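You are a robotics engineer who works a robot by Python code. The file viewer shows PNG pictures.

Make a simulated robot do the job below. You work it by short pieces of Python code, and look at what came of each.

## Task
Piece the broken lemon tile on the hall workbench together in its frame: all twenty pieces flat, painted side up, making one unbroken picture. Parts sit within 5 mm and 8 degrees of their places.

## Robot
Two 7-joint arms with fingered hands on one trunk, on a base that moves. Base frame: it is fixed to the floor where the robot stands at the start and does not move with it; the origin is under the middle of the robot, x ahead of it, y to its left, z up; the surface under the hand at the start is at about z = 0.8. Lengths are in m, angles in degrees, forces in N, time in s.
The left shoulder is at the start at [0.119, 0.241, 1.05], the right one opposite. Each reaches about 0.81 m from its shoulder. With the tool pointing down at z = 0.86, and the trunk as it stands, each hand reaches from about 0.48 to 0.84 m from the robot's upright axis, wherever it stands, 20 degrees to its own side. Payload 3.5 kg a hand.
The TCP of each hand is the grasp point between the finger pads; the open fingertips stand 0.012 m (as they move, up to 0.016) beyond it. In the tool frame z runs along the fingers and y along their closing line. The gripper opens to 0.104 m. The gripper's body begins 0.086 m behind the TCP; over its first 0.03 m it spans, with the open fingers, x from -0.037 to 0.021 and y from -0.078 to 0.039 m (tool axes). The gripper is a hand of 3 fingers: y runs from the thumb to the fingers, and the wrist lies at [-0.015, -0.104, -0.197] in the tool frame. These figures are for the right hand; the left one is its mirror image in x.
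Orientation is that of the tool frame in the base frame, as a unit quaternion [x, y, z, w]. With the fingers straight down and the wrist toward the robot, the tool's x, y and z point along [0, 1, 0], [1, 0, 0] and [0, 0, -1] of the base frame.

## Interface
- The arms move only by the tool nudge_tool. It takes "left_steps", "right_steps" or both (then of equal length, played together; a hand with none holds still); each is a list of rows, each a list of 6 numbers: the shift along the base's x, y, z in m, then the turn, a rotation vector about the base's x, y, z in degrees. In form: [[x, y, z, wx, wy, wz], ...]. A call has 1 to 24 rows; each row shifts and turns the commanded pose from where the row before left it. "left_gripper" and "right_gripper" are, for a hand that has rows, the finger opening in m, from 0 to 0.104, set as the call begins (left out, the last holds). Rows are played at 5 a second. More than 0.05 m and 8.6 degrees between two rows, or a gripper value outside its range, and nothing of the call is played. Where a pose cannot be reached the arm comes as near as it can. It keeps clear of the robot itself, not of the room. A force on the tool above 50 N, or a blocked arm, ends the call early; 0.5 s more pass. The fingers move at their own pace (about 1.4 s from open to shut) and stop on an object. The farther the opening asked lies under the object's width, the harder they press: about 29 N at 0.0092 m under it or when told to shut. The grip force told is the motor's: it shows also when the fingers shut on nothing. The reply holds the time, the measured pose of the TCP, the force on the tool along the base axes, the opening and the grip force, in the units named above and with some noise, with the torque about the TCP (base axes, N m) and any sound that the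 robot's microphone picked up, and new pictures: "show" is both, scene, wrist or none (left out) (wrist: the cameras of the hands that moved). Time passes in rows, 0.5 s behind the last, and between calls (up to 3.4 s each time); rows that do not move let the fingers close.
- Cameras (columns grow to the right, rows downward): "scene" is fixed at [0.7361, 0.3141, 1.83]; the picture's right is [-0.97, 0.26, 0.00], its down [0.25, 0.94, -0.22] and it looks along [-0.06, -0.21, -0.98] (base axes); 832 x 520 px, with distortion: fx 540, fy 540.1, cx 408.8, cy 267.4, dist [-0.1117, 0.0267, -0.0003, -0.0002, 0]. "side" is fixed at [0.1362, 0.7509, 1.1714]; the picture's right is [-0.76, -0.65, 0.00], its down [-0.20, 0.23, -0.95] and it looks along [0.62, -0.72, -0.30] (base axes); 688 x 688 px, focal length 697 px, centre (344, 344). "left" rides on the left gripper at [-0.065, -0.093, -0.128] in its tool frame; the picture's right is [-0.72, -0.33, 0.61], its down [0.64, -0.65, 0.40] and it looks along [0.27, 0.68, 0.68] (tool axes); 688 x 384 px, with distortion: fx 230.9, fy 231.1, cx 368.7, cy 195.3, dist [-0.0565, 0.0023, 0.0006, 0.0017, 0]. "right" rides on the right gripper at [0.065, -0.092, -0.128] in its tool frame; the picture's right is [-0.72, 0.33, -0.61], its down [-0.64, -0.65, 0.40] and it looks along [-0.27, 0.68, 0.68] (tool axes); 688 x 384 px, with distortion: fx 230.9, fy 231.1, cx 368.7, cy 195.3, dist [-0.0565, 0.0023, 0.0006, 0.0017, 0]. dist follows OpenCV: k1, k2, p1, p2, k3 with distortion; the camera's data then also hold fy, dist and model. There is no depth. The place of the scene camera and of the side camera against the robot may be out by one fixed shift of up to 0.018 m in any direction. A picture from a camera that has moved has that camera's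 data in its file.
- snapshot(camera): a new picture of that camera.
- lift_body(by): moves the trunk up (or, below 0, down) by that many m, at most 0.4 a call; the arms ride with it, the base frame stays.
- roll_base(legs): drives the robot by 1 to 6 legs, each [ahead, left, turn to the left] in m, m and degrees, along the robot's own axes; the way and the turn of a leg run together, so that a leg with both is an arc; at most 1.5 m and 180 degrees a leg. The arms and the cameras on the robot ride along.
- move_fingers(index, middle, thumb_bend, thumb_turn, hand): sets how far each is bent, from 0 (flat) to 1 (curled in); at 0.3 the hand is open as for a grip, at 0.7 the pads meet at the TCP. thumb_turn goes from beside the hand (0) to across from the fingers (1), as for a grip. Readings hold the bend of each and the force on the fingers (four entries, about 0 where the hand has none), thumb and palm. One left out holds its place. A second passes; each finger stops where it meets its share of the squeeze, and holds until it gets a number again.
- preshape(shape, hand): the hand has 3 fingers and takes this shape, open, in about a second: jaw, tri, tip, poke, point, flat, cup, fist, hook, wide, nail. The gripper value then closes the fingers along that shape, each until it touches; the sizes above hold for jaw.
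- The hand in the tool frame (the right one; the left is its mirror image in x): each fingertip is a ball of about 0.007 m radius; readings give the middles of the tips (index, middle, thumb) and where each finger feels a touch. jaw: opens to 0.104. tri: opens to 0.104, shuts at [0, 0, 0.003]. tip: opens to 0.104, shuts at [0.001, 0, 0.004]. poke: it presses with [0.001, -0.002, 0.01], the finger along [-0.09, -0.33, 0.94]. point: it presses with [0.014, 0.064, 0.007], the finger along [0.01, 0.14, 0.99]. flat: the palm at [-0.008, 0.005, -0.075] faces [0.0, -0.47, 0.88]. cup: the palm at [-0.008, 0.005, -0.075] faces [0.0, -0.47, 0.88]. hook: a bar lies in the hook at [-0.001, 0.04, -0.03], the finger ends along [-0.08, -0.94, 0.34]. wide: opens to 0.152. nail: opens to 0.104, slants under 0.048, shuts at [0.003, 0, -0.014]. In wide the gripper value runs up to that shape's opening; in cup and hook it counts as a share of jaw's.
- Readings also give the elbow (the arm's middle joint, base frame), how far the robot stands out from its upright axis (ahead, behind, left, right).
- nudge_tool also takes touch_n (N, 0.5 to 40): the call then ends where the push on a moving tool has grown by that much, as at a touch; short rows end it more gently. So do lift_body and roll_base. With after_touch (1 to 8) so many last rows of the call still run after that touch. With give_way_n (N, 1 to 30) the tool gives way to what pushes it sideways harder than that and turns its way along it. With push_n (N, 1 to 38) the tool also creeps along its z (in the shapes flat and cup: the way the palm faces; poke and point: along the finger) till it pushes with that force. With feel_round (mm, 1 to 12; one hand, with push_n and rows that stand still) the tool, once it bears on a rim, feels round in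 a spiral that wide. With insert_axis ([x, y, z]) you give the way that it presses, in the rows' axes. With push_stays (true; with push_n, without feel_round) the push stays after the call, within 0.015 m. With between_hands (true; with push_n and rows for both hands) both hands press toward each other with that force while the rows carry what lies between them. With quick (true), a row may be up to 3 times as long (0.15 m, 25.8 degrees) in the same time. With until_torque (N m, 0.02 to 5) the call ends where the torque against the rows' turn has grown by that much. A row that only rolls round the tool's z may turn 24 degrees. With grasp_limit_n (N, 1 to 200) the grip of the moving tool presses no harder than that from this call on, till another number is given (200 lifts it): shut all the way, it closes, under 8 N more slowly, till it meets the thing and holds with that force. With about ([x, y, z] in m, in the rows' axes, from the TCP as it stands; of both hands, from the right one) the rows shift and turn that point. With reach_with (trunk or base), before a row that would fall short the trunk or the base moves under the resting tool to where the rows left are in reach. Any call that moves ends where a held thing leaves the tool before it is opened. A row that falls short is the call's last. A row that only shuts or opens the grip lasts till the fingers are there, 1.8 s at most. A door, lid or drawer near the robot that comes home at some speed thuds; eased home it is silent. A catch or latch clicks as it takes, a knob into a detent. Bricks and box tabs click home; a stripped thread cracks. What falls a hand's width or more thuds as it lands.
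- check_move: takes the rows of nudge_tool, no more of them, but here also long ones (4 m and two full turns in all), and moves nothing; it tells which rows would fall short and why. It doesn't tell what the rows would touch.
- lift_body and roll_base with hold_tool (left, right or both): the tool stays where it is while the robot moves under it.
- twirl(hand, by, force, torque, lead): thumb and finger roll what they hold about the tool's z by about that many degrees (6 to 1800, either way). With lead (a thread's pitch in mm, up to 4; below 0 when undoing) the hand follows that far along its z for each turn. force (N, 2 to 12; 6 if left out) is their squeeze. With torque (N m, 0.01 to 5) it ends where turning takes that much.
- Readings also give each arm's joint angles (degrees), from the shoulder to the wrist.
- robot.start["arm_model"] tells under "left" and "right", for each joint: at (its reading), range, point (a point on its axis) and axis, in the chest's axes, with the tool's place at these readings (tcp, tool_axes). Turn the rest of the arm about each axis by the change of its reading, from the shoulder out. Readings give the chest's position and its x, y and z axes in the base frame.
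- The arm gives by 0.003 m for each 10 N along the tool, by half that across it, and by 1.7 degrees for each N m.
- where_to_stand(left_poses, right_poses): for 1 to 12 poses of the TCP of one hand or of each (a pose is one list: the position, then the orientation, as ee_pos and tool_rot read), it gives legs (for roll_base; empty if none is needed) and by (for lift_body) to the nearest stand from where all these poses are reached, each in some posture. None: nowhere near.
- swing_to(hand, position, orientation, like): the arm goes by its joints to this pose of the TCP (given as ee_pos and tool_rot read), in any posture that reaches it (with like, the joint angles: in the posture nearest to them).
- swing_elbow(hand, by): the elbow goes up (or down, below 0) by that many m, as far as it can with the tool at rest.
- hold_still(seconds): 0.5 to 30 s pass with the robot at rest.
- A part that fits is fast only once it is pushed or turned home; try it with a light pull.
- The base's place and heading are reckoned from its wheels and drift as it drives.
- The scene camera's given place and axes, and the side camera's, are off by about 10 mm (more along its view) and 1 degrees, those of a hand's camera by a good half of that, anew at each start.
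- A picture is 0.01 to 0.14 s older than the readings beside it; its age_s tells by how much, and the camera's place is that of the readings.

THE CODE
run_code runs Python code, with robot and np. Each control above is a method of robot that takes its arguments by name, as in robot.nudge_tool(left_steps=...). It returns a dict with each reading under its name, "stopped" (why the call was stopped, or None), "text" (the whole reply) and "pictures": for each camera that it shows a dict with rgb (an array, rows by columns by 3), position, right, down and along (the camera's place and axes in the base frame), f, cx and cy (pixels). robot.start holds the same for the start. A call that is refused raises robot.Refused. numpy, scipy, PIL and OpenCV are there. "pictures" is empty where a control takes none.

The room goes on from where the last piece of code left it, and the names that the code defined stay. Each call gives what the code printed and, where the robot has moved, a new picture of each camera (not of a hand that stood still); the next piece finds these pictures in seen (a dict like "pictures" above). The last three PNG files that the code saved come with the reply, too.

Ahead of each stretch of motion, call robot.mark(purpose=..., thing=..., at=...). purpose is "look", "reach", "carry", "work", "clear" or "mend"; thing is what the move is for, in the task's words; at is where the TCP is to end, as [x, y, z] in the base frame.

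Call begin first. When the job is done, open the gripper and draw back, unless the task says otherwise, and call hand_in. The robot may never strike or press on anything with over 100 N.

Request:
begin()

```text
The code runs in /workdir/runs/start0.
time: 0.0
left_ee_pos: [0.5098, 0.2586, 1.117]
left_tool_rot: [0.707, 0.707, -0.001, -0.001]
left_ft_force: [0.8, -0.8, -0.4]
left_moment: [0.0, 0.02, 0.0]
left_gripper_width: 0.1037
left_grasp_force: 0.0
left_shape: jaw
left_bend: [0.3, 0.3, 0.3, 0.97]
left_finger forces: [0.1, 0.0, 0.1, 0.0, 0.0, 0.0]
left_fingertips: [[-0.0063, 0.0576, 0.0034], [0.0103, 0.0592, 0.0039], [-0.0001, -0.0593, 0.0021]]
left_joint angles: [118.0, 48.5, -48.8, 107.2, 79.7, -115.2, 50.5]
left_elbow: [0.3271, 0.4526, 1.1128]
right_ee_pos: [0.5488, -0.1398, 1.0641]
right_tool_rot: [0.707, 0.708, 0.0, 0.0]
right_ft_force: [0.3, -0.5, -0.3]
right_moment: [-0.01, 0.03, -0.02]
right_gripper_width: 0.1035
right_grasp_force: 0.2
right_shape: jaw
right_bend: [0.3, 0.3, 0.3, 0.97]
right_finger forces: [0.0, 0.1, 0.0, 0.0, 0.0, 0.0]
right_fingertips: [[0.0062, 0.0582, 0.0031], [-0.0116, 0.0588, 0.0044], [-0.0006, -0.0592, 0.0028]]
right_joint angles: [110.1, 29.1, -51.8, 105.4, 65.4, -115.2, 61.0]
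right_elbow: [0.3935, -0.3697, 1.0868]
trunk travel left (down, up): [-0.15, 0.604]
robot x, y, heading: [-0.0012, 0.0029, 0.0]
stands out: [0.625, 0.24, 0.529, 0.441]
chest position: [0.1007, -0.0011, 1.0562]
chest axes: [[0.9606, 0.0, -0.2779], [0.0, 1.0, 0.0], [0.2779, 0.0, 0.9606]]
at 0 s; pictures: scene, right, left, side
```

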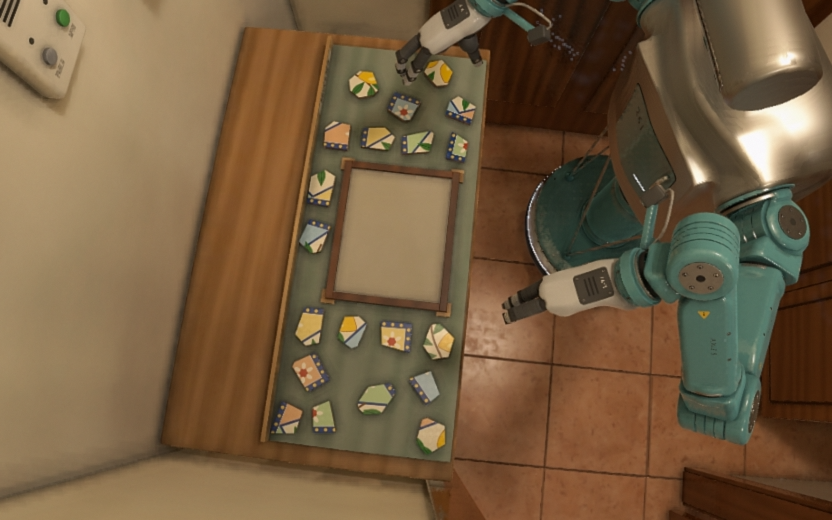

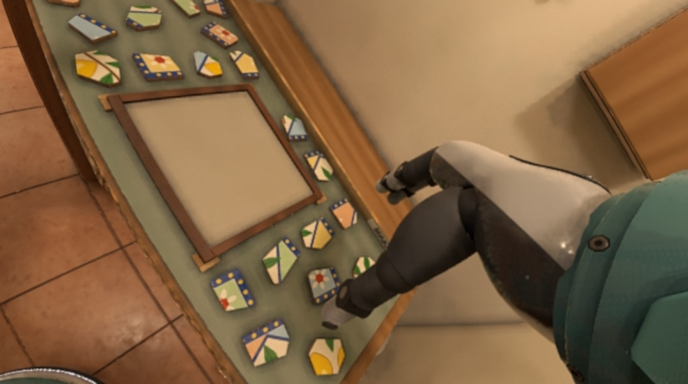

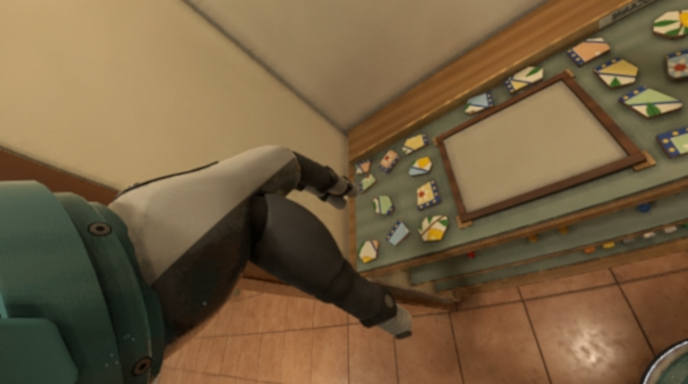

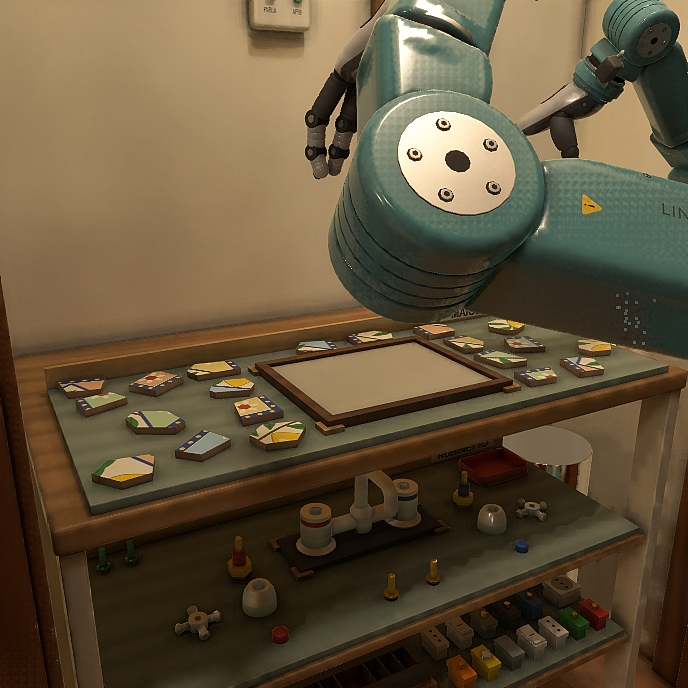

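```python
import os, cv2, time
from PIL import Image
print(os.getcwd(), os.listdir('.'))
s=robot.start
for k,v in s.items():
    if k=='pictures':
        for c,d in v.items():
            print(c,{kk:(vv if kk!='rgb' else vv.shape) for kk,vv in d.items()})
    elif k!='text': print(k,v)
im=s['pictures']['scene']['rgb']
Image.fromarray(im[20:480,250:510]).resize((260*4,460*4),Image.LANCZOS).save('a.png')
```

```text
/workdir/runs/start0 ['now.json', '.link', '.new', '.mark', '.shown', 'printed.txt', 'pics']
stopped None
time 0.0
left_ee_pos [0.5098, 0.2586, 1.117]
left_tool_rot [0.707, 0.707, -0.001, -0.001]
left_ft_force [0.8, -0.8, -0.4]
left_moment [0.0, 0.02, 0.0]
left_gripper_width 0.1037
left_grasp_force 0.0
left_shape jaw
left_bend [0.3, 0.3, 0.3, 0.97]
left_finger forces [0.1, 0.0, 0.1, 0.0, 0.0, 0.0]
left_fingertips [[-0.0063, 0.0576, 0.0034], [0.0103, 0.0592, 0.0039], [-0.0001, -0.0593, 0.0021]]
left_joint angles [118.0, 48.5, -48.8, 107.2, 79.7, -115.2, 50.5]
left_elbow [0.3271, 0.4526, 1.1128]
right_ee_pos [0.5488, -0.1398, 1.0641]
right_tool_rot [0.707, 0.708, 0.0, 0.0]
right_ft_force [0.3, -0.5, -0.3]
right_moment [-0.01, 0.03, -0.02]
right_gripper_width 0.1035
right_grasp_force 0.2
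right_shape jaw
right_bend [0.3, 0.3, 0.3, 0.97]
right_finger forces [0.0, 0.1, 0.0, 0.0, 0.0, 0.0]
right_fingertips [[0.0062, 0.0582, 0.0031], [-0.0116, 0.0588, 0.0044], [-0.0006, -0.0592, 0.0028]]
right_joint angles [110.1, 29.1, -51.8, 105.4, 65.4, -115.2, 61.0]
right_elbow [0.3935, -0.3697, 1.0868]
trunk travel left (down, up) [-0.15, 0.604]
robot x, y, heading [-0.0012, 0.0029, 0.0]
stands out [0.625, 0.24, 0.529, 0.441]
chest position [0.1007, -0.0011, 1.0562]
chest axes [[0.9606, 0.0, -0.2779], [0.0, 1.0, 0.0], [0.2779, 0.0, 0.9606]]
scene {'position': array([0.7361, 0.3141, 1.83  ]), 'right': array([-0.9667,  0.2559,  0.    ]), 'down': array([ 0.2496,  0.943 , -0.2202]), 'along': array([-0.0564, -0.2129, -0.9754]), 'f': 540.0, 'cx': 408.8, 'cy': 267.4, 'fy': 540.1, 'dist': array([-0.1117,  0.0267, -0.0003, -0.0002,  0.    ]), 'model': 'radial', 'age_s': 0.1, 'rgb': (520, 832, 3)}
right {'position': array([ 0.4566, -0.0739,  1.1915]), 'right': array([ 0.3269, -0.7189,  0.6134]), 'down': array([-0.6532, -0.641 , -0.4031]), 'along': array([ 0.683 , -0.269 , -0.6792]), 'f': 230.9, 'cx': 368.7, 'cy': 195.3, 'fy': 231.1, 'dist': array([-0.0565,  0.0023,  0.0006,  0.0017,  0.    ]), 'model': 'radial', 'age_s': 0.031, 'rgb': (384, 688, 3)}
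left {'position': array([0.4181, 0.194 , 1.2448]), 'right': array([-0.3255, -0.7193, -0.6137]), 'down': array([-0.6541,  0.64  , -0.4032]), 'along': array([ 0.6827,  0.2702, -0.6789]), 'f': 230.9, 'cx': 368.7, 'cy': 195.3, 'fy': 231.1, 'dist': array([-0.0565,  0.0023,  0.0006,  0.0017,  0.    ]), 'model': 'radial', 'age_s': 0.032, 'rgb': (384, 688, 3)}
side {'position': array([0.1362, 0.7509, 1.1714]), 'right': array([-0.757 , -0.6534,  0.    ]), 'down': array([-0.1985,  0.23  , -0.9527]), 'along': array([ 0.6225, -0.7213, -0.3039]), 'f': 696.8, 'cx': 344.0, 'cy': 344.0, 'age_s': 0.084, 'rgb': (688, 688, 3)}
arm_model {'left': {'at': [117.99, 48.48, -48.78, 107.24, 79.65, -115.17, 50.52], 'range': [[-66.0, 170.0], [-23.0, 147.0], [-147.0, 147.0], [2.0, 144.0], [-164.0, 164.0], [-115.0, 115.0], [-172.0, 172.0]], 'point': [[0.02, 0.1735, 0.0], [0.02, 0.2405, 0.0], [0.073, 0.3083, 0.0281], [0.2019, 0.452, 0.1181], [0.2201, 0.4061, 0.1977], [0.2213, 0.274, 0.3332], [0.2653, 0.274, 0.3002]], 'axis': [[0.0, -1.0, 0.0], [-0.4693, 0.0, 0.883], [-0.5853, -0.7488, -0.3111], [0.7887, -0.4367, -0.4327], [-0.0062, 0.6982, -0.7159], [-0.4631, -0.6365, -0.6167], [-0.7995, -0.0003, 0.6006]], 'slides': [False, False, False, False, False, False, False], 'tcp': [0.3763, 0.2589, 0.1726], 'tool_axes': [[-0.0007, 1.0, -0.0005], [0.9609, 0.0008, 0.2771], [0.2771, -0.0003, -0.9609]]}, 'right': {'at': [110.07, 29.15, -51.83, 105.45, 65.4, -115.16, 60.96], 'range': [[-66.0, 170.0], [-23.0, 147.0], [-147.0, 147.0], [2.0, 144.0], [-164.0, 164.0], [-115.0, 115.0], [-172.0, 172.0]], 'point': [[0.02, -0.1735, 0.0], [0.02, -0.2405, 0.0], [0.0942, -0.2846, 0.0271], [0.2717, -0.3677, 0.1108], [0.2887, -0.3054, 0.1786], [0.2743, -0.1555, 0.2934], [0.3183, -0.1556, 0.2604]], 'axis': [[0.0, -1.0, 0.0], [0.3431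, 0.0, -0.9393], [0.8203, -0.4871, 0.2997], [-0.5525, -0.5397, 0.6352], [-0.0762, 0.7916, 0.6063], [0.5248, -0.4852, 0.6994], [0.7998, -0.0004, -0.6003]], 'slides': [False, False, False, False, False, False, False], 'tcp': [0.4294, -0.1405, 0.1328], 'tool_axes': [[0.0001, 1.0, -0.0005], [0.9607, 0.0, 0.2775], [0.2775, -0.0005, -0.9607]]}}
at 0 s; pictures: a.png
```

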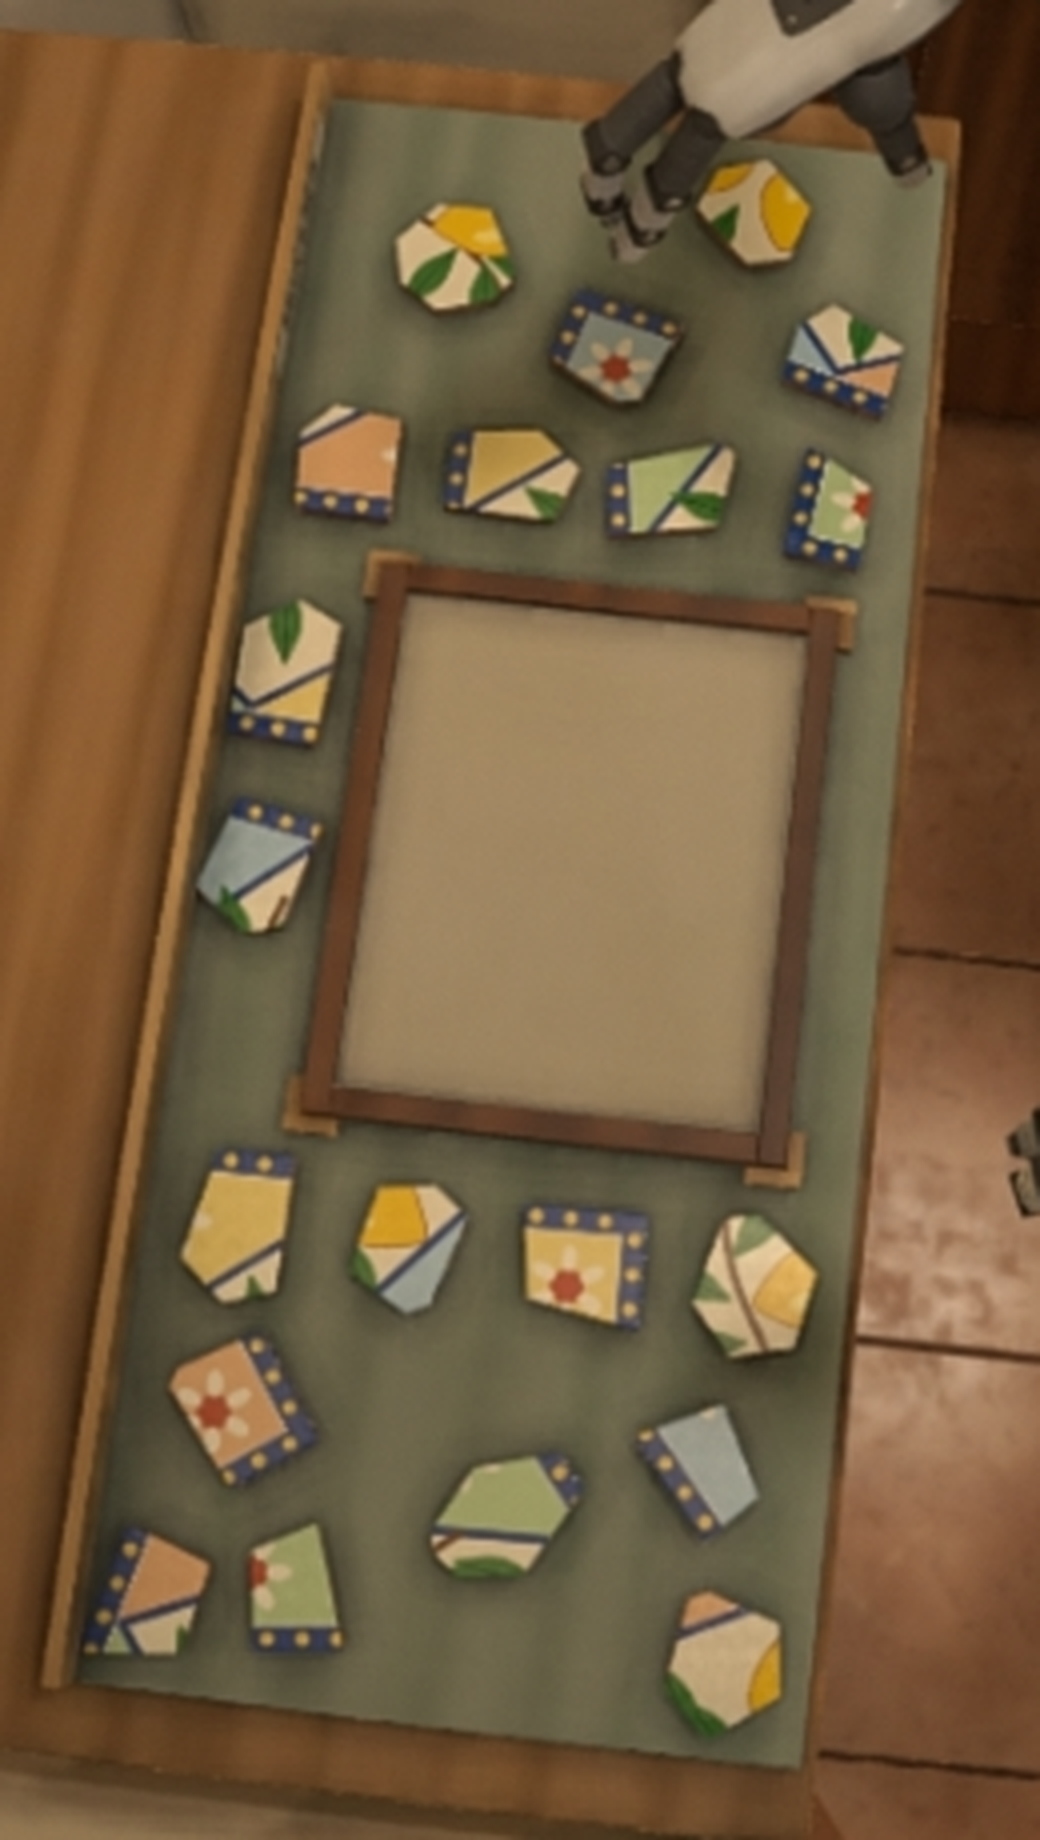

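```python
import pickle
def snap(cam,n=1):
    acc=None;P=[]
    for i in range(n):
        r=robot.snapshot(camera=cam)
        d=r['pictures'][cam]
        P.append(d)
    out={k:v for k,v in P[0].items()}
    out['rgb']=np.mean([p['rgb'].astype(np.float32) for p in P],0)
    for k in ['position','right','down','along']:
        out[k]=np.mean([np.array(p[k],float) for p in P],0)
    out['all']=[p['rgb'] for p in P]
    out['t']=r.get('time')
    return out
t0=time.time()
S0={c:snap(c,8) for c in ['scene','side','left','right']}
print(time.time()-t0, [S0[c]['t'] for c in S0])
for c in S0:
    A=np.array(S0[c]['all']).astype(float)
    print(c,A.std(0).mean(), [round(float(a.mean()),1) for a in A])
    print([np.round(cv2.phaseCorrelate(A[0].mean(2),a.mean(2))[0],2) for a in A])
def up(im,box,s,name):
    x0,y0,x1,y1=box
    a=np.clip(im[y0:y1,x0:x1],0,255).astype(np.uint8)
    Image.fromarray(a).resize((int((x1-x0)*s),int((y1-y0)*s)),Image.BICUBIC).save(name)
up(S0['side']['rgb'],(20,290,688,540),3,'a.png')
up(S0['right']['rgb'],(40,0,440,384),3.5,'b.png')
up(S0['left']['rgb'],(330,0,688,290),4,'c.png')
```

```text
16.998915195465088 [None, None, None, None]
scene 0.6904819507915834 [91.3, 91.3, 91.3, 91.3, 91.3, 91.3, 91.3, 91.3]
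[array([0., 0.]), array([-0., -0.]), array([-0.01, -0.  ]), array([-0., -0.]), array([-0.,  0.]), array([ 0., -0.]), array([-0., -0.]), array([-0.,  0.])]
side 0.6852544211265551 [80.2, 80.2, 80.2, 80.2, 80.2, 80.2, 80.2, 80.2]
[array([0., 0.]), array([-0., -0.]), array([0., 0.]), array([-0., -0.]), array([ 0., -0.]), array([-0., -0.]), array([0., 0.]), array([-0.,  0.])]
left 2.7856654076176004 [96.5, 95.3, 87.4, 93.6, 94.2, 90.5, 93.1, 92.0]
[array([0., 0.]), array([0., 0.]), array([ 0., -0.]), array([ 0.01, -0.  ]), array([0., 0.]), array([ 0.01, -0.01]), array([ 0.01, -0.01]), array([0.  , 0.01])]
right 3.6301639194142896 [100.4, 98.9, 100.4, 97.9, 90.9, 100.8, 104.0, 97.5]
[array([0., 0.]), array([-0.01,  0.01]), array([-0.01,  0.  ]), array([-0., -0.]), array([0., 0.]), array([-0.01, -0.  ]), array([0., 0.]), array([0., 0.])]
at 0 s; pictures: b.png, c.png
```

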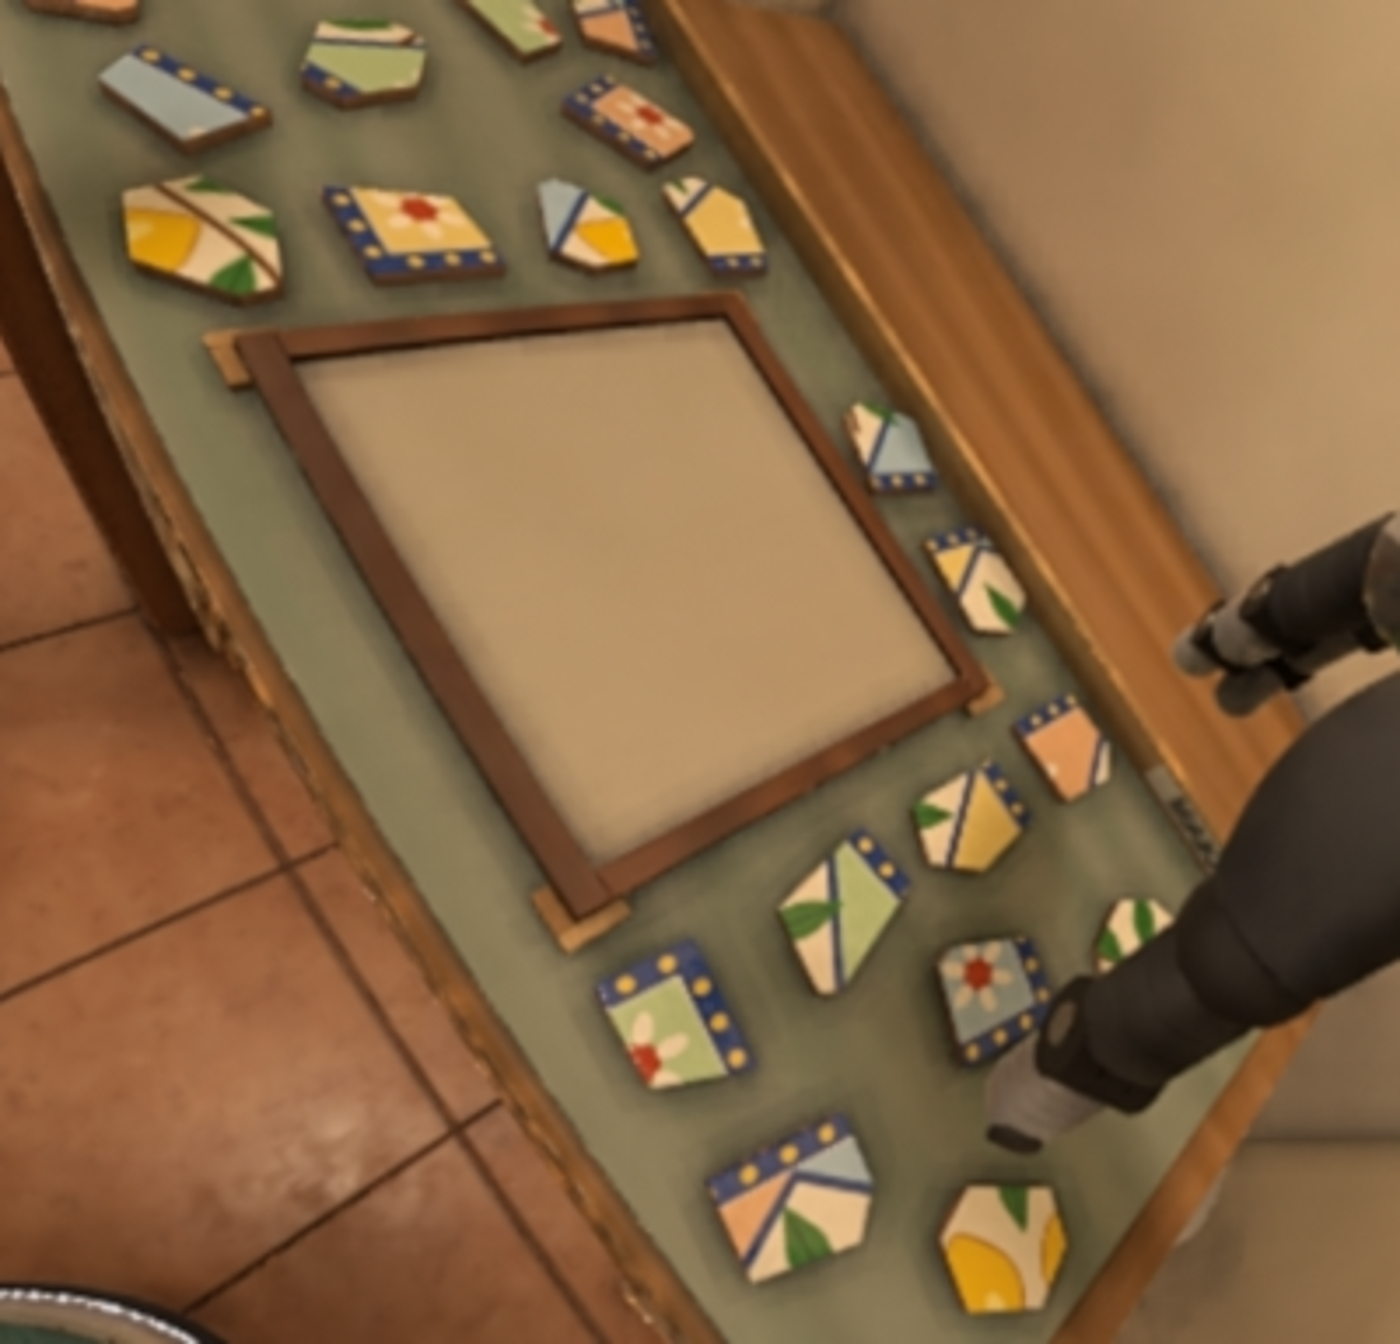

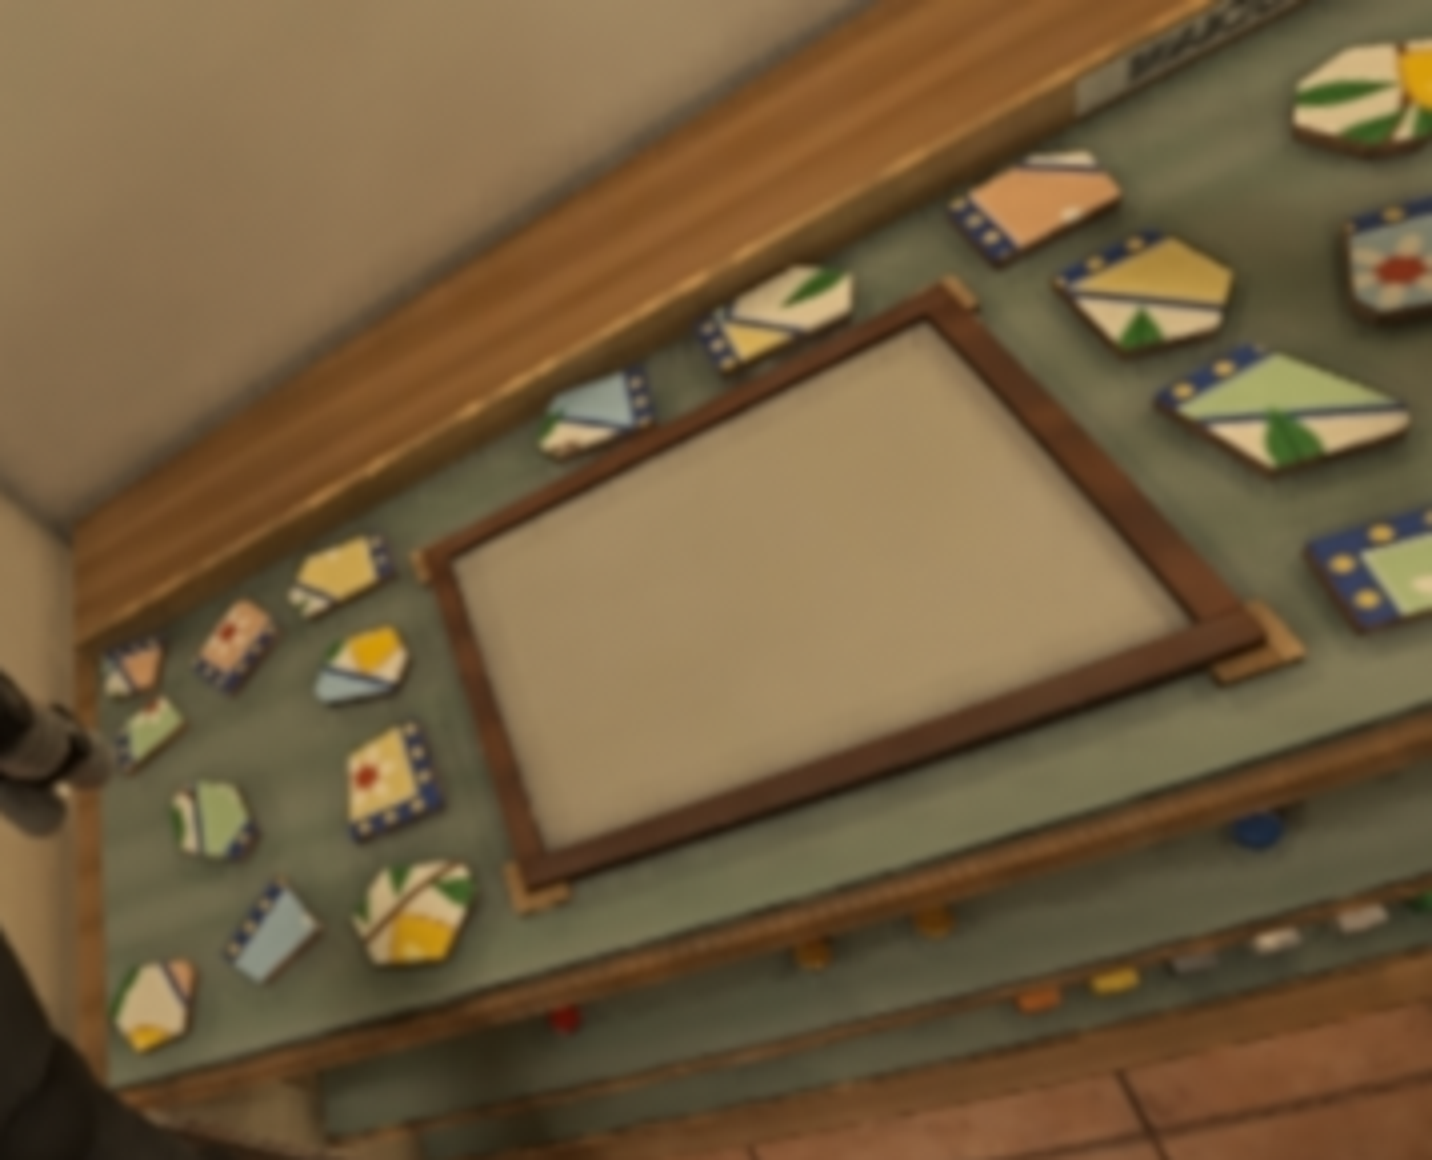

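View /workdir/runs/start0/a.png

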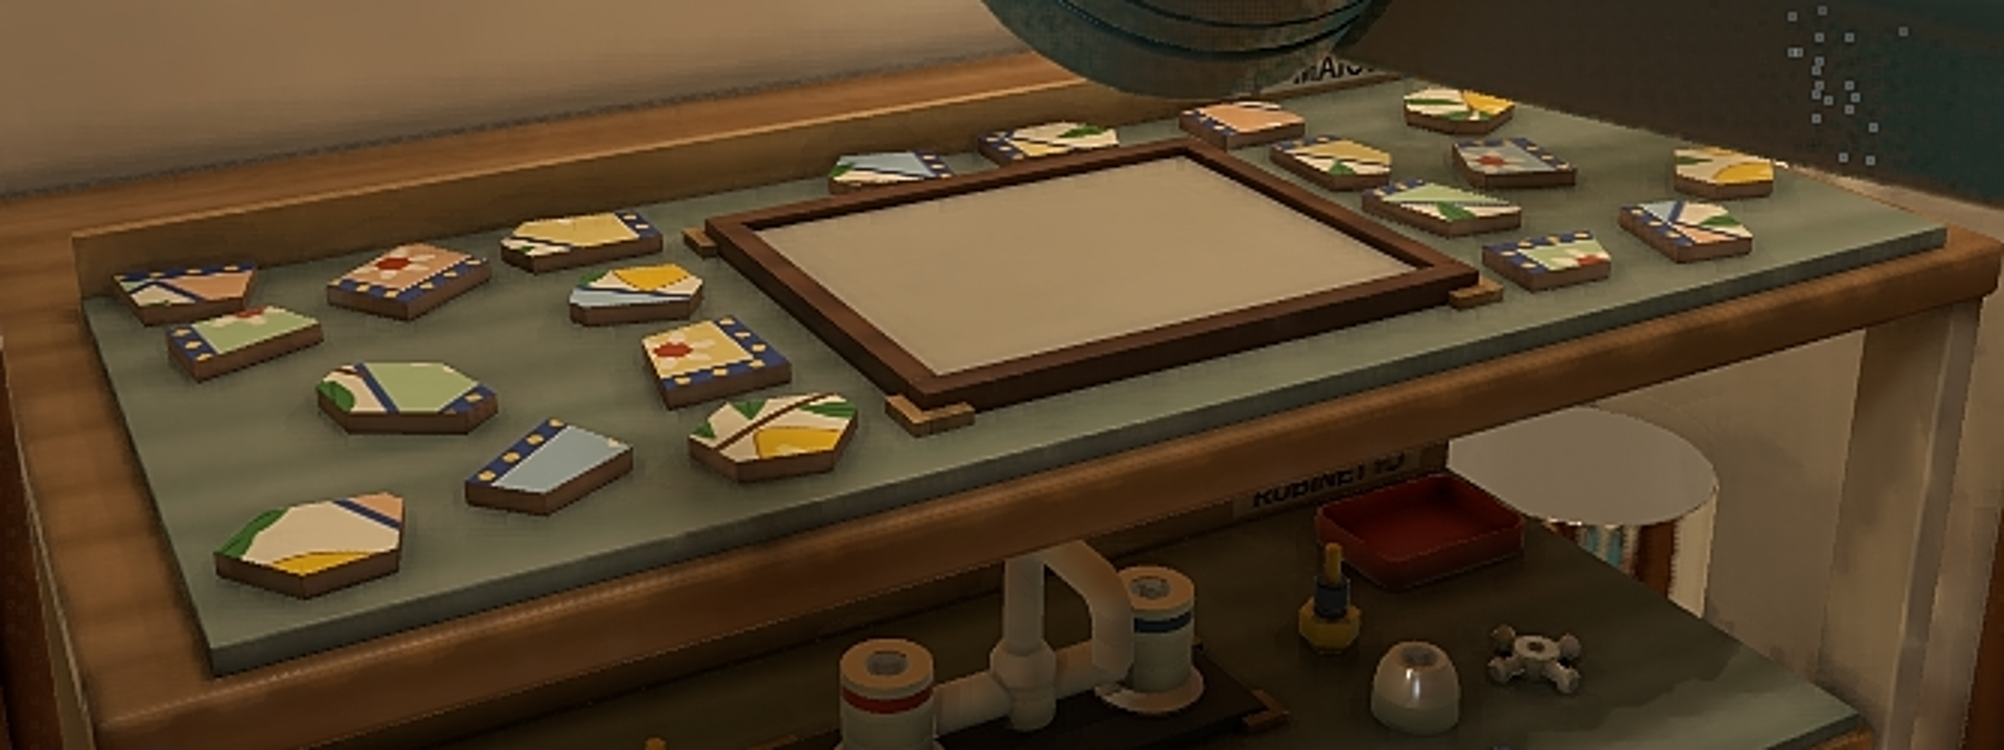

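```python
lib=r'''
import numpy as np, cv2, os, time, pickle
from PIL import Image, ImageDraw
from scipy.spatial.transform import Rotation as Rot
_cnt=[0]
def save(a,tag='v'):
    _cnt[0]+=1
    name='%s_%03d.png'%(tag,_cnt[0])
    if not isinstance(a,Image.Image): a=Image.fromarray(np.clip(a,0,255).astype(np.uint8))
    a.save(name); return name
class Cam:
    def __init__(s,d,dp=None,dr=None):
        s.p=np.array(d['position'],float)
        R=np.stack([d['right'],d['down'],d['along']],1).astype(float)
        U,_,V=np.linalg.svd(R); s.R=U@V   # cam->base
        s.fx=d['f']; s.fy=d.get('fy',d['f']); s.cx=d['cx']; s.cy=d['cy']
        s.dist=np.array(d.get('dist',np.zeros(5)),float)
        s.rgb=d.get('rgb')
        if dp is not None: s.p=s.p+s.R@np.array(dp)   # in camera axes
        if dr is not None: s.R=s.R@Rot.from_rotvec(dr).as_matrix()
    def proj(s,P):
        P=np.asarray(P,float); q=(P-s.p)@s.R
        z=np.maximum(q[...,2],1e-4)
        x=q[...,0]/z;y=q[...,1]/z
        k1,k2,p1,p2,k3=s.dist
        r2=np.minimum(x*x+y*y,6.0); g=1+k1*r2+k2*r2*r2+k3*r2**3
        xd=x*g+2*p1*x*y+p2*(r2+2*x*x); yd=y*g+p1*(r2+2*y*y)+2*p2*x*y
        return np.stack([s.fx*xd+s.cx,s.fy*yd+s.cy],-1)
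    def ray(s,uv):
        uv=np.asarray(uv,float)
        xd=(uv[...,0]-s.cx)/s.fx; yd=(uv[...,1]-s.cy)/s.fy
        x=xd.copy();y=yd.copy(); k1,k2,p1,p2,k3=s.dist
        for i in range(40):
            r2=x*x+y*y; g=1+k1*r2+k2*r2*r2+k3*r2**3
            x,y=(xd-2*p1*x*y-p2*(r2+2*x*x))/g,(yd-p1*(r2+2*y*y)-2*p2*x*y)/g
        d=np.stack([x,y,np.ones_like(x)],-1)@s.R.T
        return d/np.linalg.norm(d,axis=-1,keepdims=True)
    def hit(s,uv,z):
        d=s.ray(uv); t=(z-s.p[2])/d[...,2]
        return s.p+d*t[...,None]
    def sample(s,P,im=None,interp=cv2.INTER_CUBIC):
        uv=s.proj(P).astype(np.float32)
        im=s.rgb if im is None else im
        return cv2.remap(np.asarray(im,np.float32),uv[...,0],uv[...,1],interp,borderValue=0)
def grid(x0,x1,y0,y1,res,z):
    # picture: up = +x, left = +y
    xs=np.arange(x1,x0,-res); ys=np.arange(y1,y0,-res)
    X,Y=np.meshgrid(xs,ys,indexing='ij')
    return np.stack([X,Y,np.full_like(X,z)],-1)
def tri(cams,uvs):
    A=np.zeros((3,3));b=np.zeros(3)
    for c,uv in zip(cams,uvs):
        d=c.ray(np.array(uv,float)); M=np.eye(3)-np.outer(d,d); A+=M;b+=M@c.p
    return np.linalg.solve(A,b)
'''
open('lib.py','w').write(lib); exec(lib)
C={c:Cam(S0[c]) for c in S0}
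pts={'redY':dict(scene=(250+565/4,20+1285/4),side=(20+672/3,290+350/3),right=(40+420/3.5,210/3.5),left=(330+366/4,776/4)),
'redB':dict(scene=(250+615/4,20+369/4),side=(20+1492/3,290+160/3),right=(40+977/3.5,973/3.5),left=(330+1400/4,270/4)),
'redO':dict(scene=(250+213/4,20+1411/4),side=(20+393/3,290+264/3),right=(40+649/3.5,115/3.5),left=(330+228/4,632/4))}
for k,v in pts.items():
    v={c:np.array(u)-0.5 for c,u in v.items()}
    for pair in [('scene','side'),('left','right'),('scene','right'),('scene','left'),('scene','side','left','right')]:
        print(k,pair,tri([C[c] for c in pair],[v[c] for c in pair]).round(4))
G=grid(0.45,0.98,-0.35,0.56,0.001,0.815)
save(np.vstack([np.hstack([C['scene'].sample(G),C['side'].sample(G)]),np.hstack([C['left'].sample(G),C['right'].sample(G)])]))
```

```text
redY ('scene', 'side') [0.7485 0.2254 0.8368]
redY ('left', 'right') [0.7534 0.2497 0.7999]
redY ('scene', 'right') [0.7407 0.2254 0.8244]
redY ('scene', 'left') [0.7422 0.234  0.821 ]
redY ('scene', 'side', 'left', 'right') [0.7397 0.2327 0.8308]
redB ('scene', 'side') [ 0.6092 -0.2149  0.8424]
redB ('left', 'right') [ 0.6106 -0.2128  0.8017]
redB ('scene', 'right') [ 0.6032 -0.2126  0.8299]
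redB ('scene', 'left') [ 0.6083 -0.2273  0.801 ]
redB ('scene', 'side', 'left', 'right') [ 0.6032 -0.2037  0.8362]
redO ('scene', 'side') [0.9184 0.2418 0.8376]
redO ('left', 'right') [0.9316 0.2677 0.8017]
redO ('scene', 'right') [0.9116 0.2427 0.8246]
redO ('scene', 'left') [0.9144 0.2504 0.8213]
redO ('scene', 'side', 'left', 'right') [0.9099 0.25   0.8308]
at 0 s; pictures: v_001.png
```

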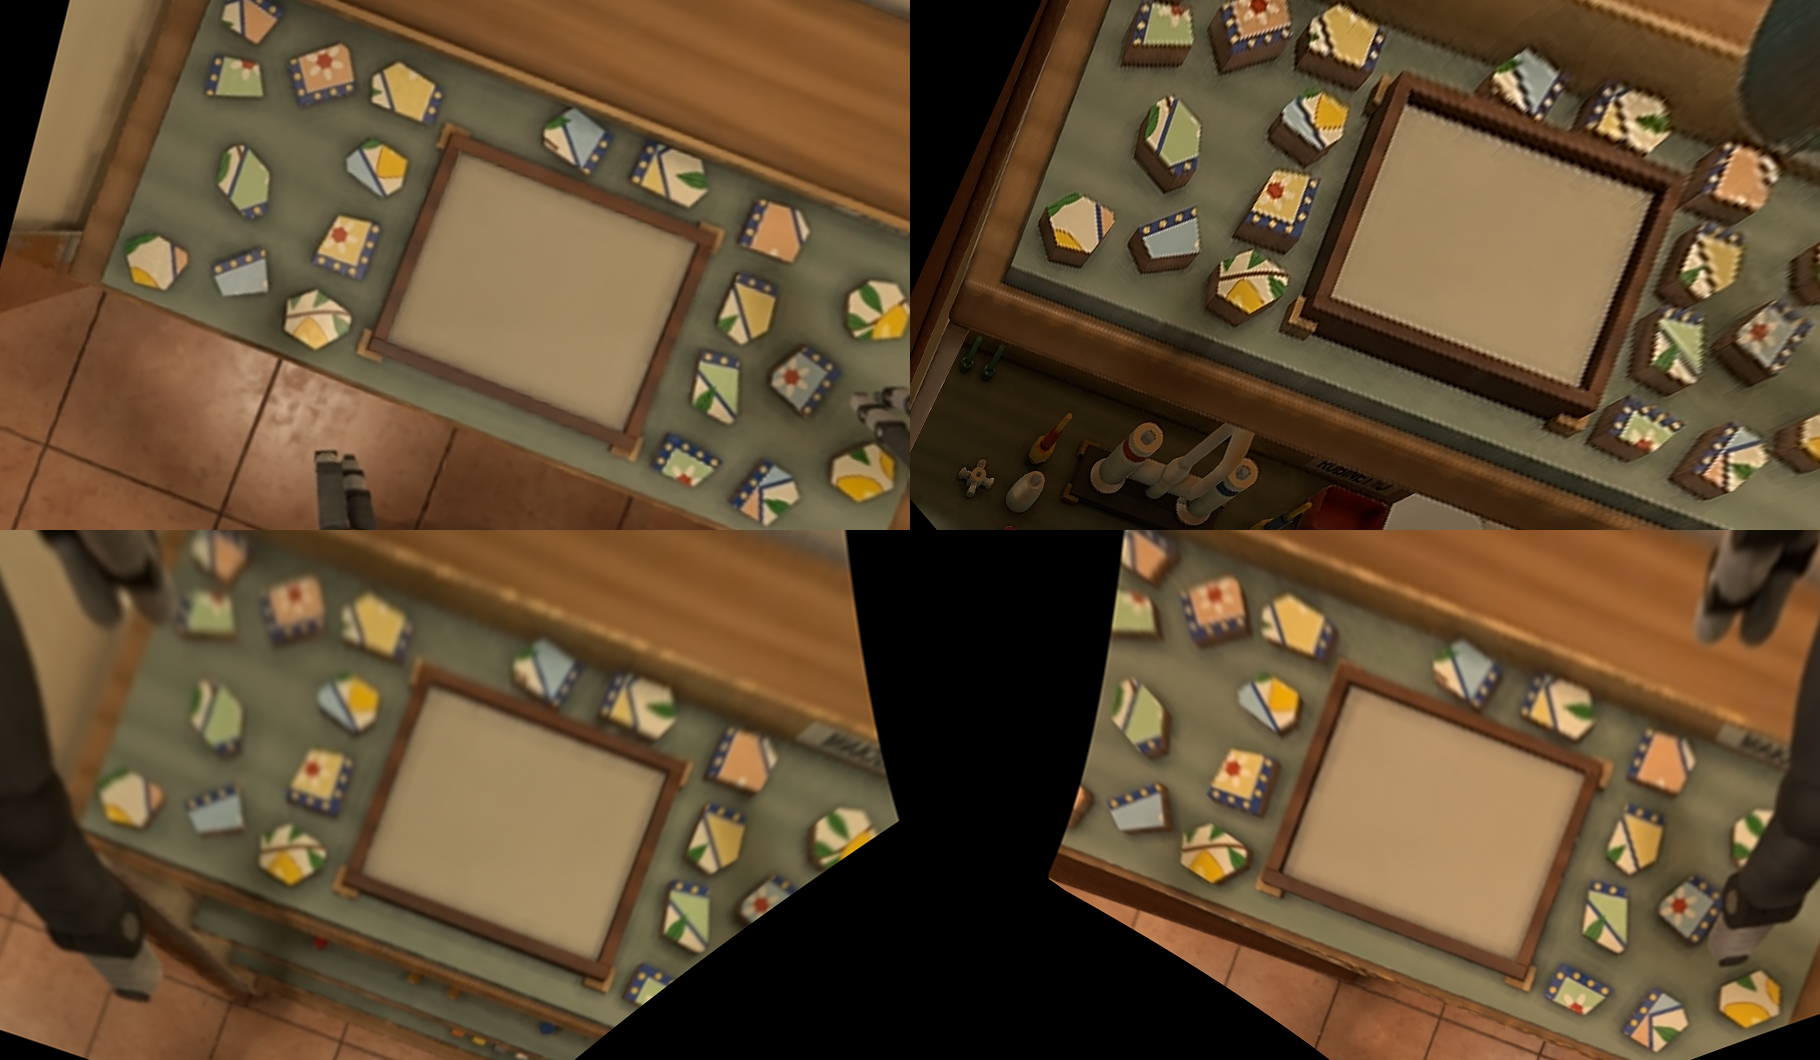

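```python
from scipy import ndimage as ndi
from scipy.optimize import least_squares
# rough piece centres in scene picture (from 4x crop)
cen={'A':(455,255),'B':(755,212),'C':(617,350),'D':(843,362),'E':(350,463),'F':(508,475),'G':(668,492),'H':(828,510),
'I':(286,672),'J':(260,865),'K':(240,1228),'L':(408,1245),'M':(587,1265),'N':(753,1287),'O':(243,1408),'P':(700,1470),'Q':(505,1518),'R':(150,1592),'S':(295,1590),'T':(725,1662)}
cen={k:np.array([250+v[0]/4-.5,20+v[1]/4-.5]) for k,v in cen.items()}
names=list(cen)
def lgrid(c,half,res,z,ang=0):
    n=int(round(half/res)); a=np.arange(n,-n-1,-1)*res
    X,Y=np.meshgrid(a,a,indexing='ij')
    ca,sa=np.cos(ang),np.sin(ang)
    return np.stack([c[0]+ca*X-sa*Y,c[1]+sa*X+ca*Y,np.full_like(X,z)],-1)
def BA(obs,C0,sig,zt0=0.815,extra=None):
    cams=list(C0); keys=sorted({k for (c,k) in obs})
    P0=np.array([C0['scene'].hit(obs[('scene',k)],zt0)[:2] for k in keys])
    x0=np.r_[np.zeros(6*len(cams)),zt0,P0.ravel()]
    def un(x):
        CC={c:Cam(S0[c],x[6*i:6*i+3],x[6*i+3:6*i+6]) for i,c in enumerate(cams)}
        z=x[6*len(cams)]; P=np.c_[x[6*len(cams)+1:].reshape(-1,2),np.full(len(keys),z)]
        return CC,z,dict(zip(keys,P))
    def f(x):
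        CC,z,P=un(x); r=[]
        for c in cams:
            ks=[k for k in keys if (c,k) in obs]
            r.append(((CC[c].proj(np.array([P[k] for k in ks]))-np.array([obs[(c,k)] for k in ks]))/0.3).ravel())
        for i,c in enumerate(cams):
            r.append(x[6*i:6*i+3]/sig[c][0]); r.append(x[6*i+3:6*i+6]/np.radians(sig[c][1]))
        return np.concatenate(r)
    o=least_squares(f,x0,x_scale=0.01,loss='soft_l1')
    return un(o.x)+(o,)
sig={'scene':(0.013,0.7),'side':(0.013,0.7),'left':(0.004,0.4),'right':(0.004,0.4)}
obs={(c,k):np.array(u)-.5 for k,v in pts.items() for c,u in v.items()}
CC,zt,P,o=BA(obs,C,sig)
print(zt,o.cost)
def match(ref,cam,c,z,r=0.019,search=0.008,res=0.0005,blur=0):
    a=ref.sample(lgrid(c,r,res,z)); b=cam.sample(lgrid(c,r+search,res,z))
    if blur: a=cv2.GaussianBlur(a,(0,0),blur)
    n=a.shape[0]//2; yy,xx=np.mgrid[-n:n+1,-n:n+1]; m=((xx**2+yy**2)<=n*n).astype(np.float32)
    R=cv2.matchTemplate(b,a,cv2.TM_CCOEFF_NORMED,mask=np.dstack([m]*3))
    R[~np.isfinite(R)]=-1
    i,j=np.unravel_index(R.argmax(),R.shape); h=R.shape[0]//2
    if min(i,j)==0 or max(i,j)==R.shape[0]-1: return None,0
    di=0.5*(R[i-1,j]-R[i+1,j])/(R[i-1,j]-2*R[i,j]+R[i+1,j]); dj=0.5*(R[i,j-1]-R[i,j+1])/(R[i,j-1]-2*R[i,j]+R[i,j+1])
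    return np.array([c[0]-(i+di-h)*res,c[1]-(j+dj-h)*res,z]),R[i,j]
for it in range(2):
    obs={}
    for k in names:
        c=CC['scene'].hit(cen[k],zt); obs[('scene',k)]=cen[k]; l=[]
        for cn in ['side','left','right']:
            uv=CC[cn].proj(c); H,W=CC[cn].rgb.shape[:2]
            if not(10<uv[0]<W-10 and 10<uv[1]<H-10): continue
            p,sc=match(CC['scene'],CC[cn],c,zt,r=0.022)
            if p is not None and sc>0.75: obs[(cn,k)]=CC[cn].proj(p); l.append((cn,round(float(sc),2)))
        if it: print(k,l)
    CC,zt,P,o=BA(obs,C,sig); print(zt,o.cost,np.sqrt(np.mean(o.fun**2)))
print(np.round(o.x[:24].reshape(4,6)*[1000,1000,1000,57.3,57.3,57.3],2))
cov=np.linalg.inv(o.jac.T@o.jac); print('sd z',np.sqrt(cov[24,24]), np.sqrt(np.diag(cov))[25:29])
G=grid(0.40,1.0,-0.40,0.52,0.001,zt)
save(np.vstack([np.hstack([CC['scene'].sample(G),CC['side'].sample(G)]),np.hstack([CC['left'].sample(G),CC['right'].sample(G)])]))
```

```text
0.8135845459924318 4.434538930048674
0.8127363227119684 7.180396093693279 0.31741323074652256
A [('side', 0.92)]
B [('side', 0.93), ('right', 0.99)]
C [('side', 0.91), ('right', 0.99)]
D [('side', 0.92), ('right', 0.98)]
E [('side', 0.82), ('left', 0.95), ('right', 0.96)]
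F [('side', 0.83), ('left', 0.96), ('right', 0.98)]
G [('side', 0.88), ('left', 0.98), ('right', 0.98)]
H [('side', 0.91), ('right', 0.98)]
I [('side', 0.87), ('left', 0.93), ('right', 0.97)]
J [('side', 0.87), ('left', 0.92), ('right', 0.97)]
K [('side', 0.88), ('left', 0.87), ('right', 0.96)]
L [('side', 0.92), ('left', 0.93), ('right', 0.98)]
M [('side', 0.92), ('left', 0.95), ('right', 0.98)]
N [('side', 0.92), ('left', 0.92), ('right', 0.96)]
O [('side', 0.92), ('left', 0.86), ('right', 0.93)]
P [('side', 0.82), ('left', 0.92), ('right', 0.93)]
Q [('side', 0.95), ('left', 0.9), ('right', 0.96)]
R [('side', 0.93), ('left', 0.87)]
S [('side', 0.95), ('left', 0.89)]
T [('side', 0.95), ('left', 0.94)]
0.8124280138738047 7.34109207786929 0.32106986115341296
[[-1.420e+00  1.024e+01  4.820e+00 -4.400e-01  6.500e-01 -6.900e-01]
 [ 2.600e-01  2.061e+01 -1.007e+01 -4.900e-01  6.000e-02 -1.000e-02]
 [ 2.970e+00 -2.440e+00  3.200e-01 -5.000e-02  5.200e-01  1.900e-01]
 [ 6.000e-02 -1.800e+00 -2.620e+00 -4.000e-01 -3.900e-01 -2.100e-01]]
sd z 0.006946841935762316 [0.00492846 0.00620514 0.00392505 0.00593927]
at 0 s; pictures: v_002.png
```

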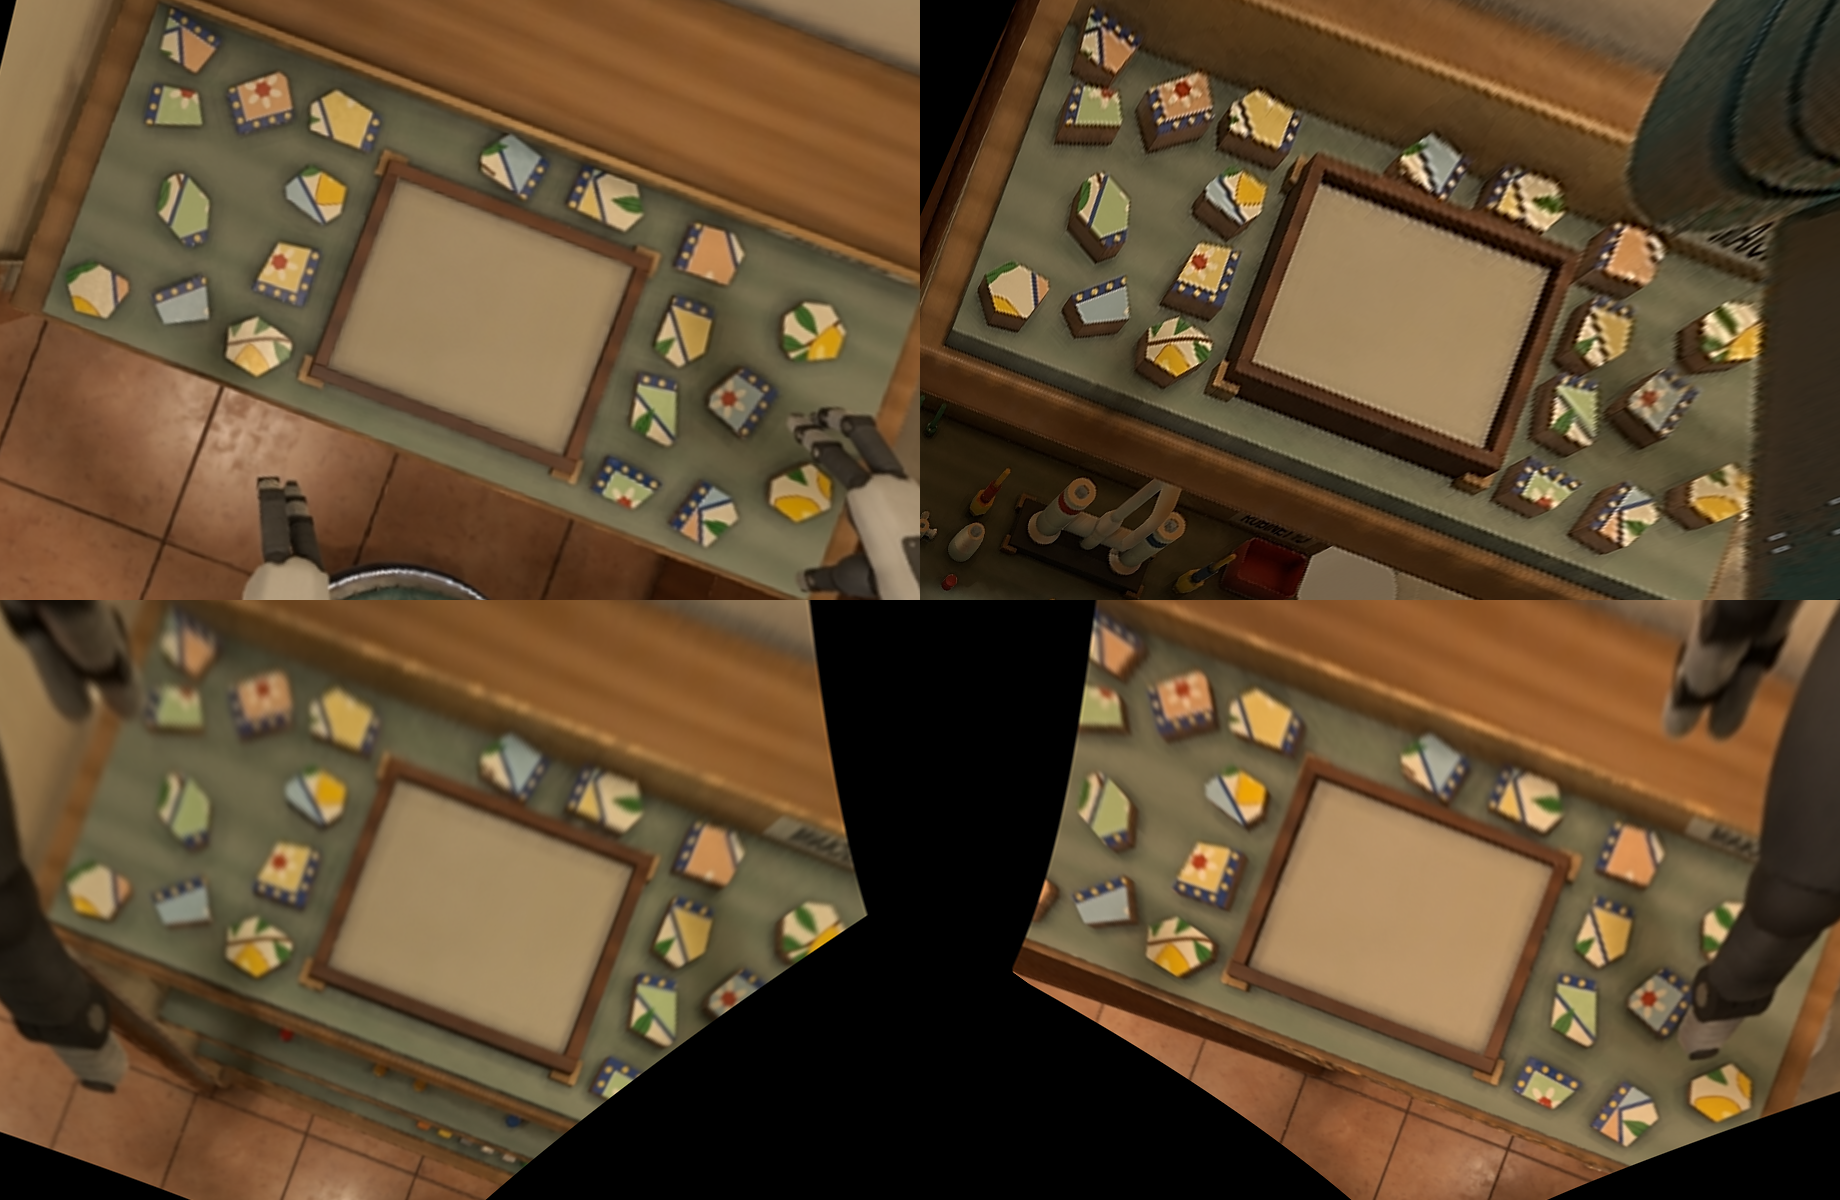

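```python
PC={k:P[k].copy() for k in names}
ZT=zt
BANG=np.radians(-20.5)
def sheet(ks,camlist,res=0.0002,half=0.04,cols=5,polys=None,ticks=True):
    tiles=[]
    for k in ks:
        G=lgrid(PC[k],half,res,ZT,0)
        a=np.mean([CC[c].sample(G,interp=cv2.INTER_LANCZOS4) for c in camlist(k)],0)
        im=Image.fromarray(np.clip(a*1.15,0,255).astype(np.uint8)); d=ImageDraw.Draw(im)
        d.text((4,4),k,fill=(255,255,255),font_size=24)
        if polys and k in polys:
            q=[(half/res-(p[1]-PC[k][1])/res,half/res-(p[0]-PC[k][0])/res) for p in polys[k]]
            d.line(q+q[:1],fill=(255,0,0))
            for i,p in enumerate(q): d.text(p,str(i),fill=(0,255,255),font_size=14)
        tiles.append(np.array(im)[:-1,:-1])
    while len(tiles)%cols: tiles.append(tiles[0]*0)
    return np.vstack([np.hstack(tiles[i:i+cols]) for i in range(0,len(tiles),cols)])
save(sheet(names,lambda k:['scene']))
save(sheet(names,lambda k:['side'] if k in 'KLMNOPQRSTIJE' else ['right']))
```

```text
at 0 s; pictures: v_003.png, v_004.png
```

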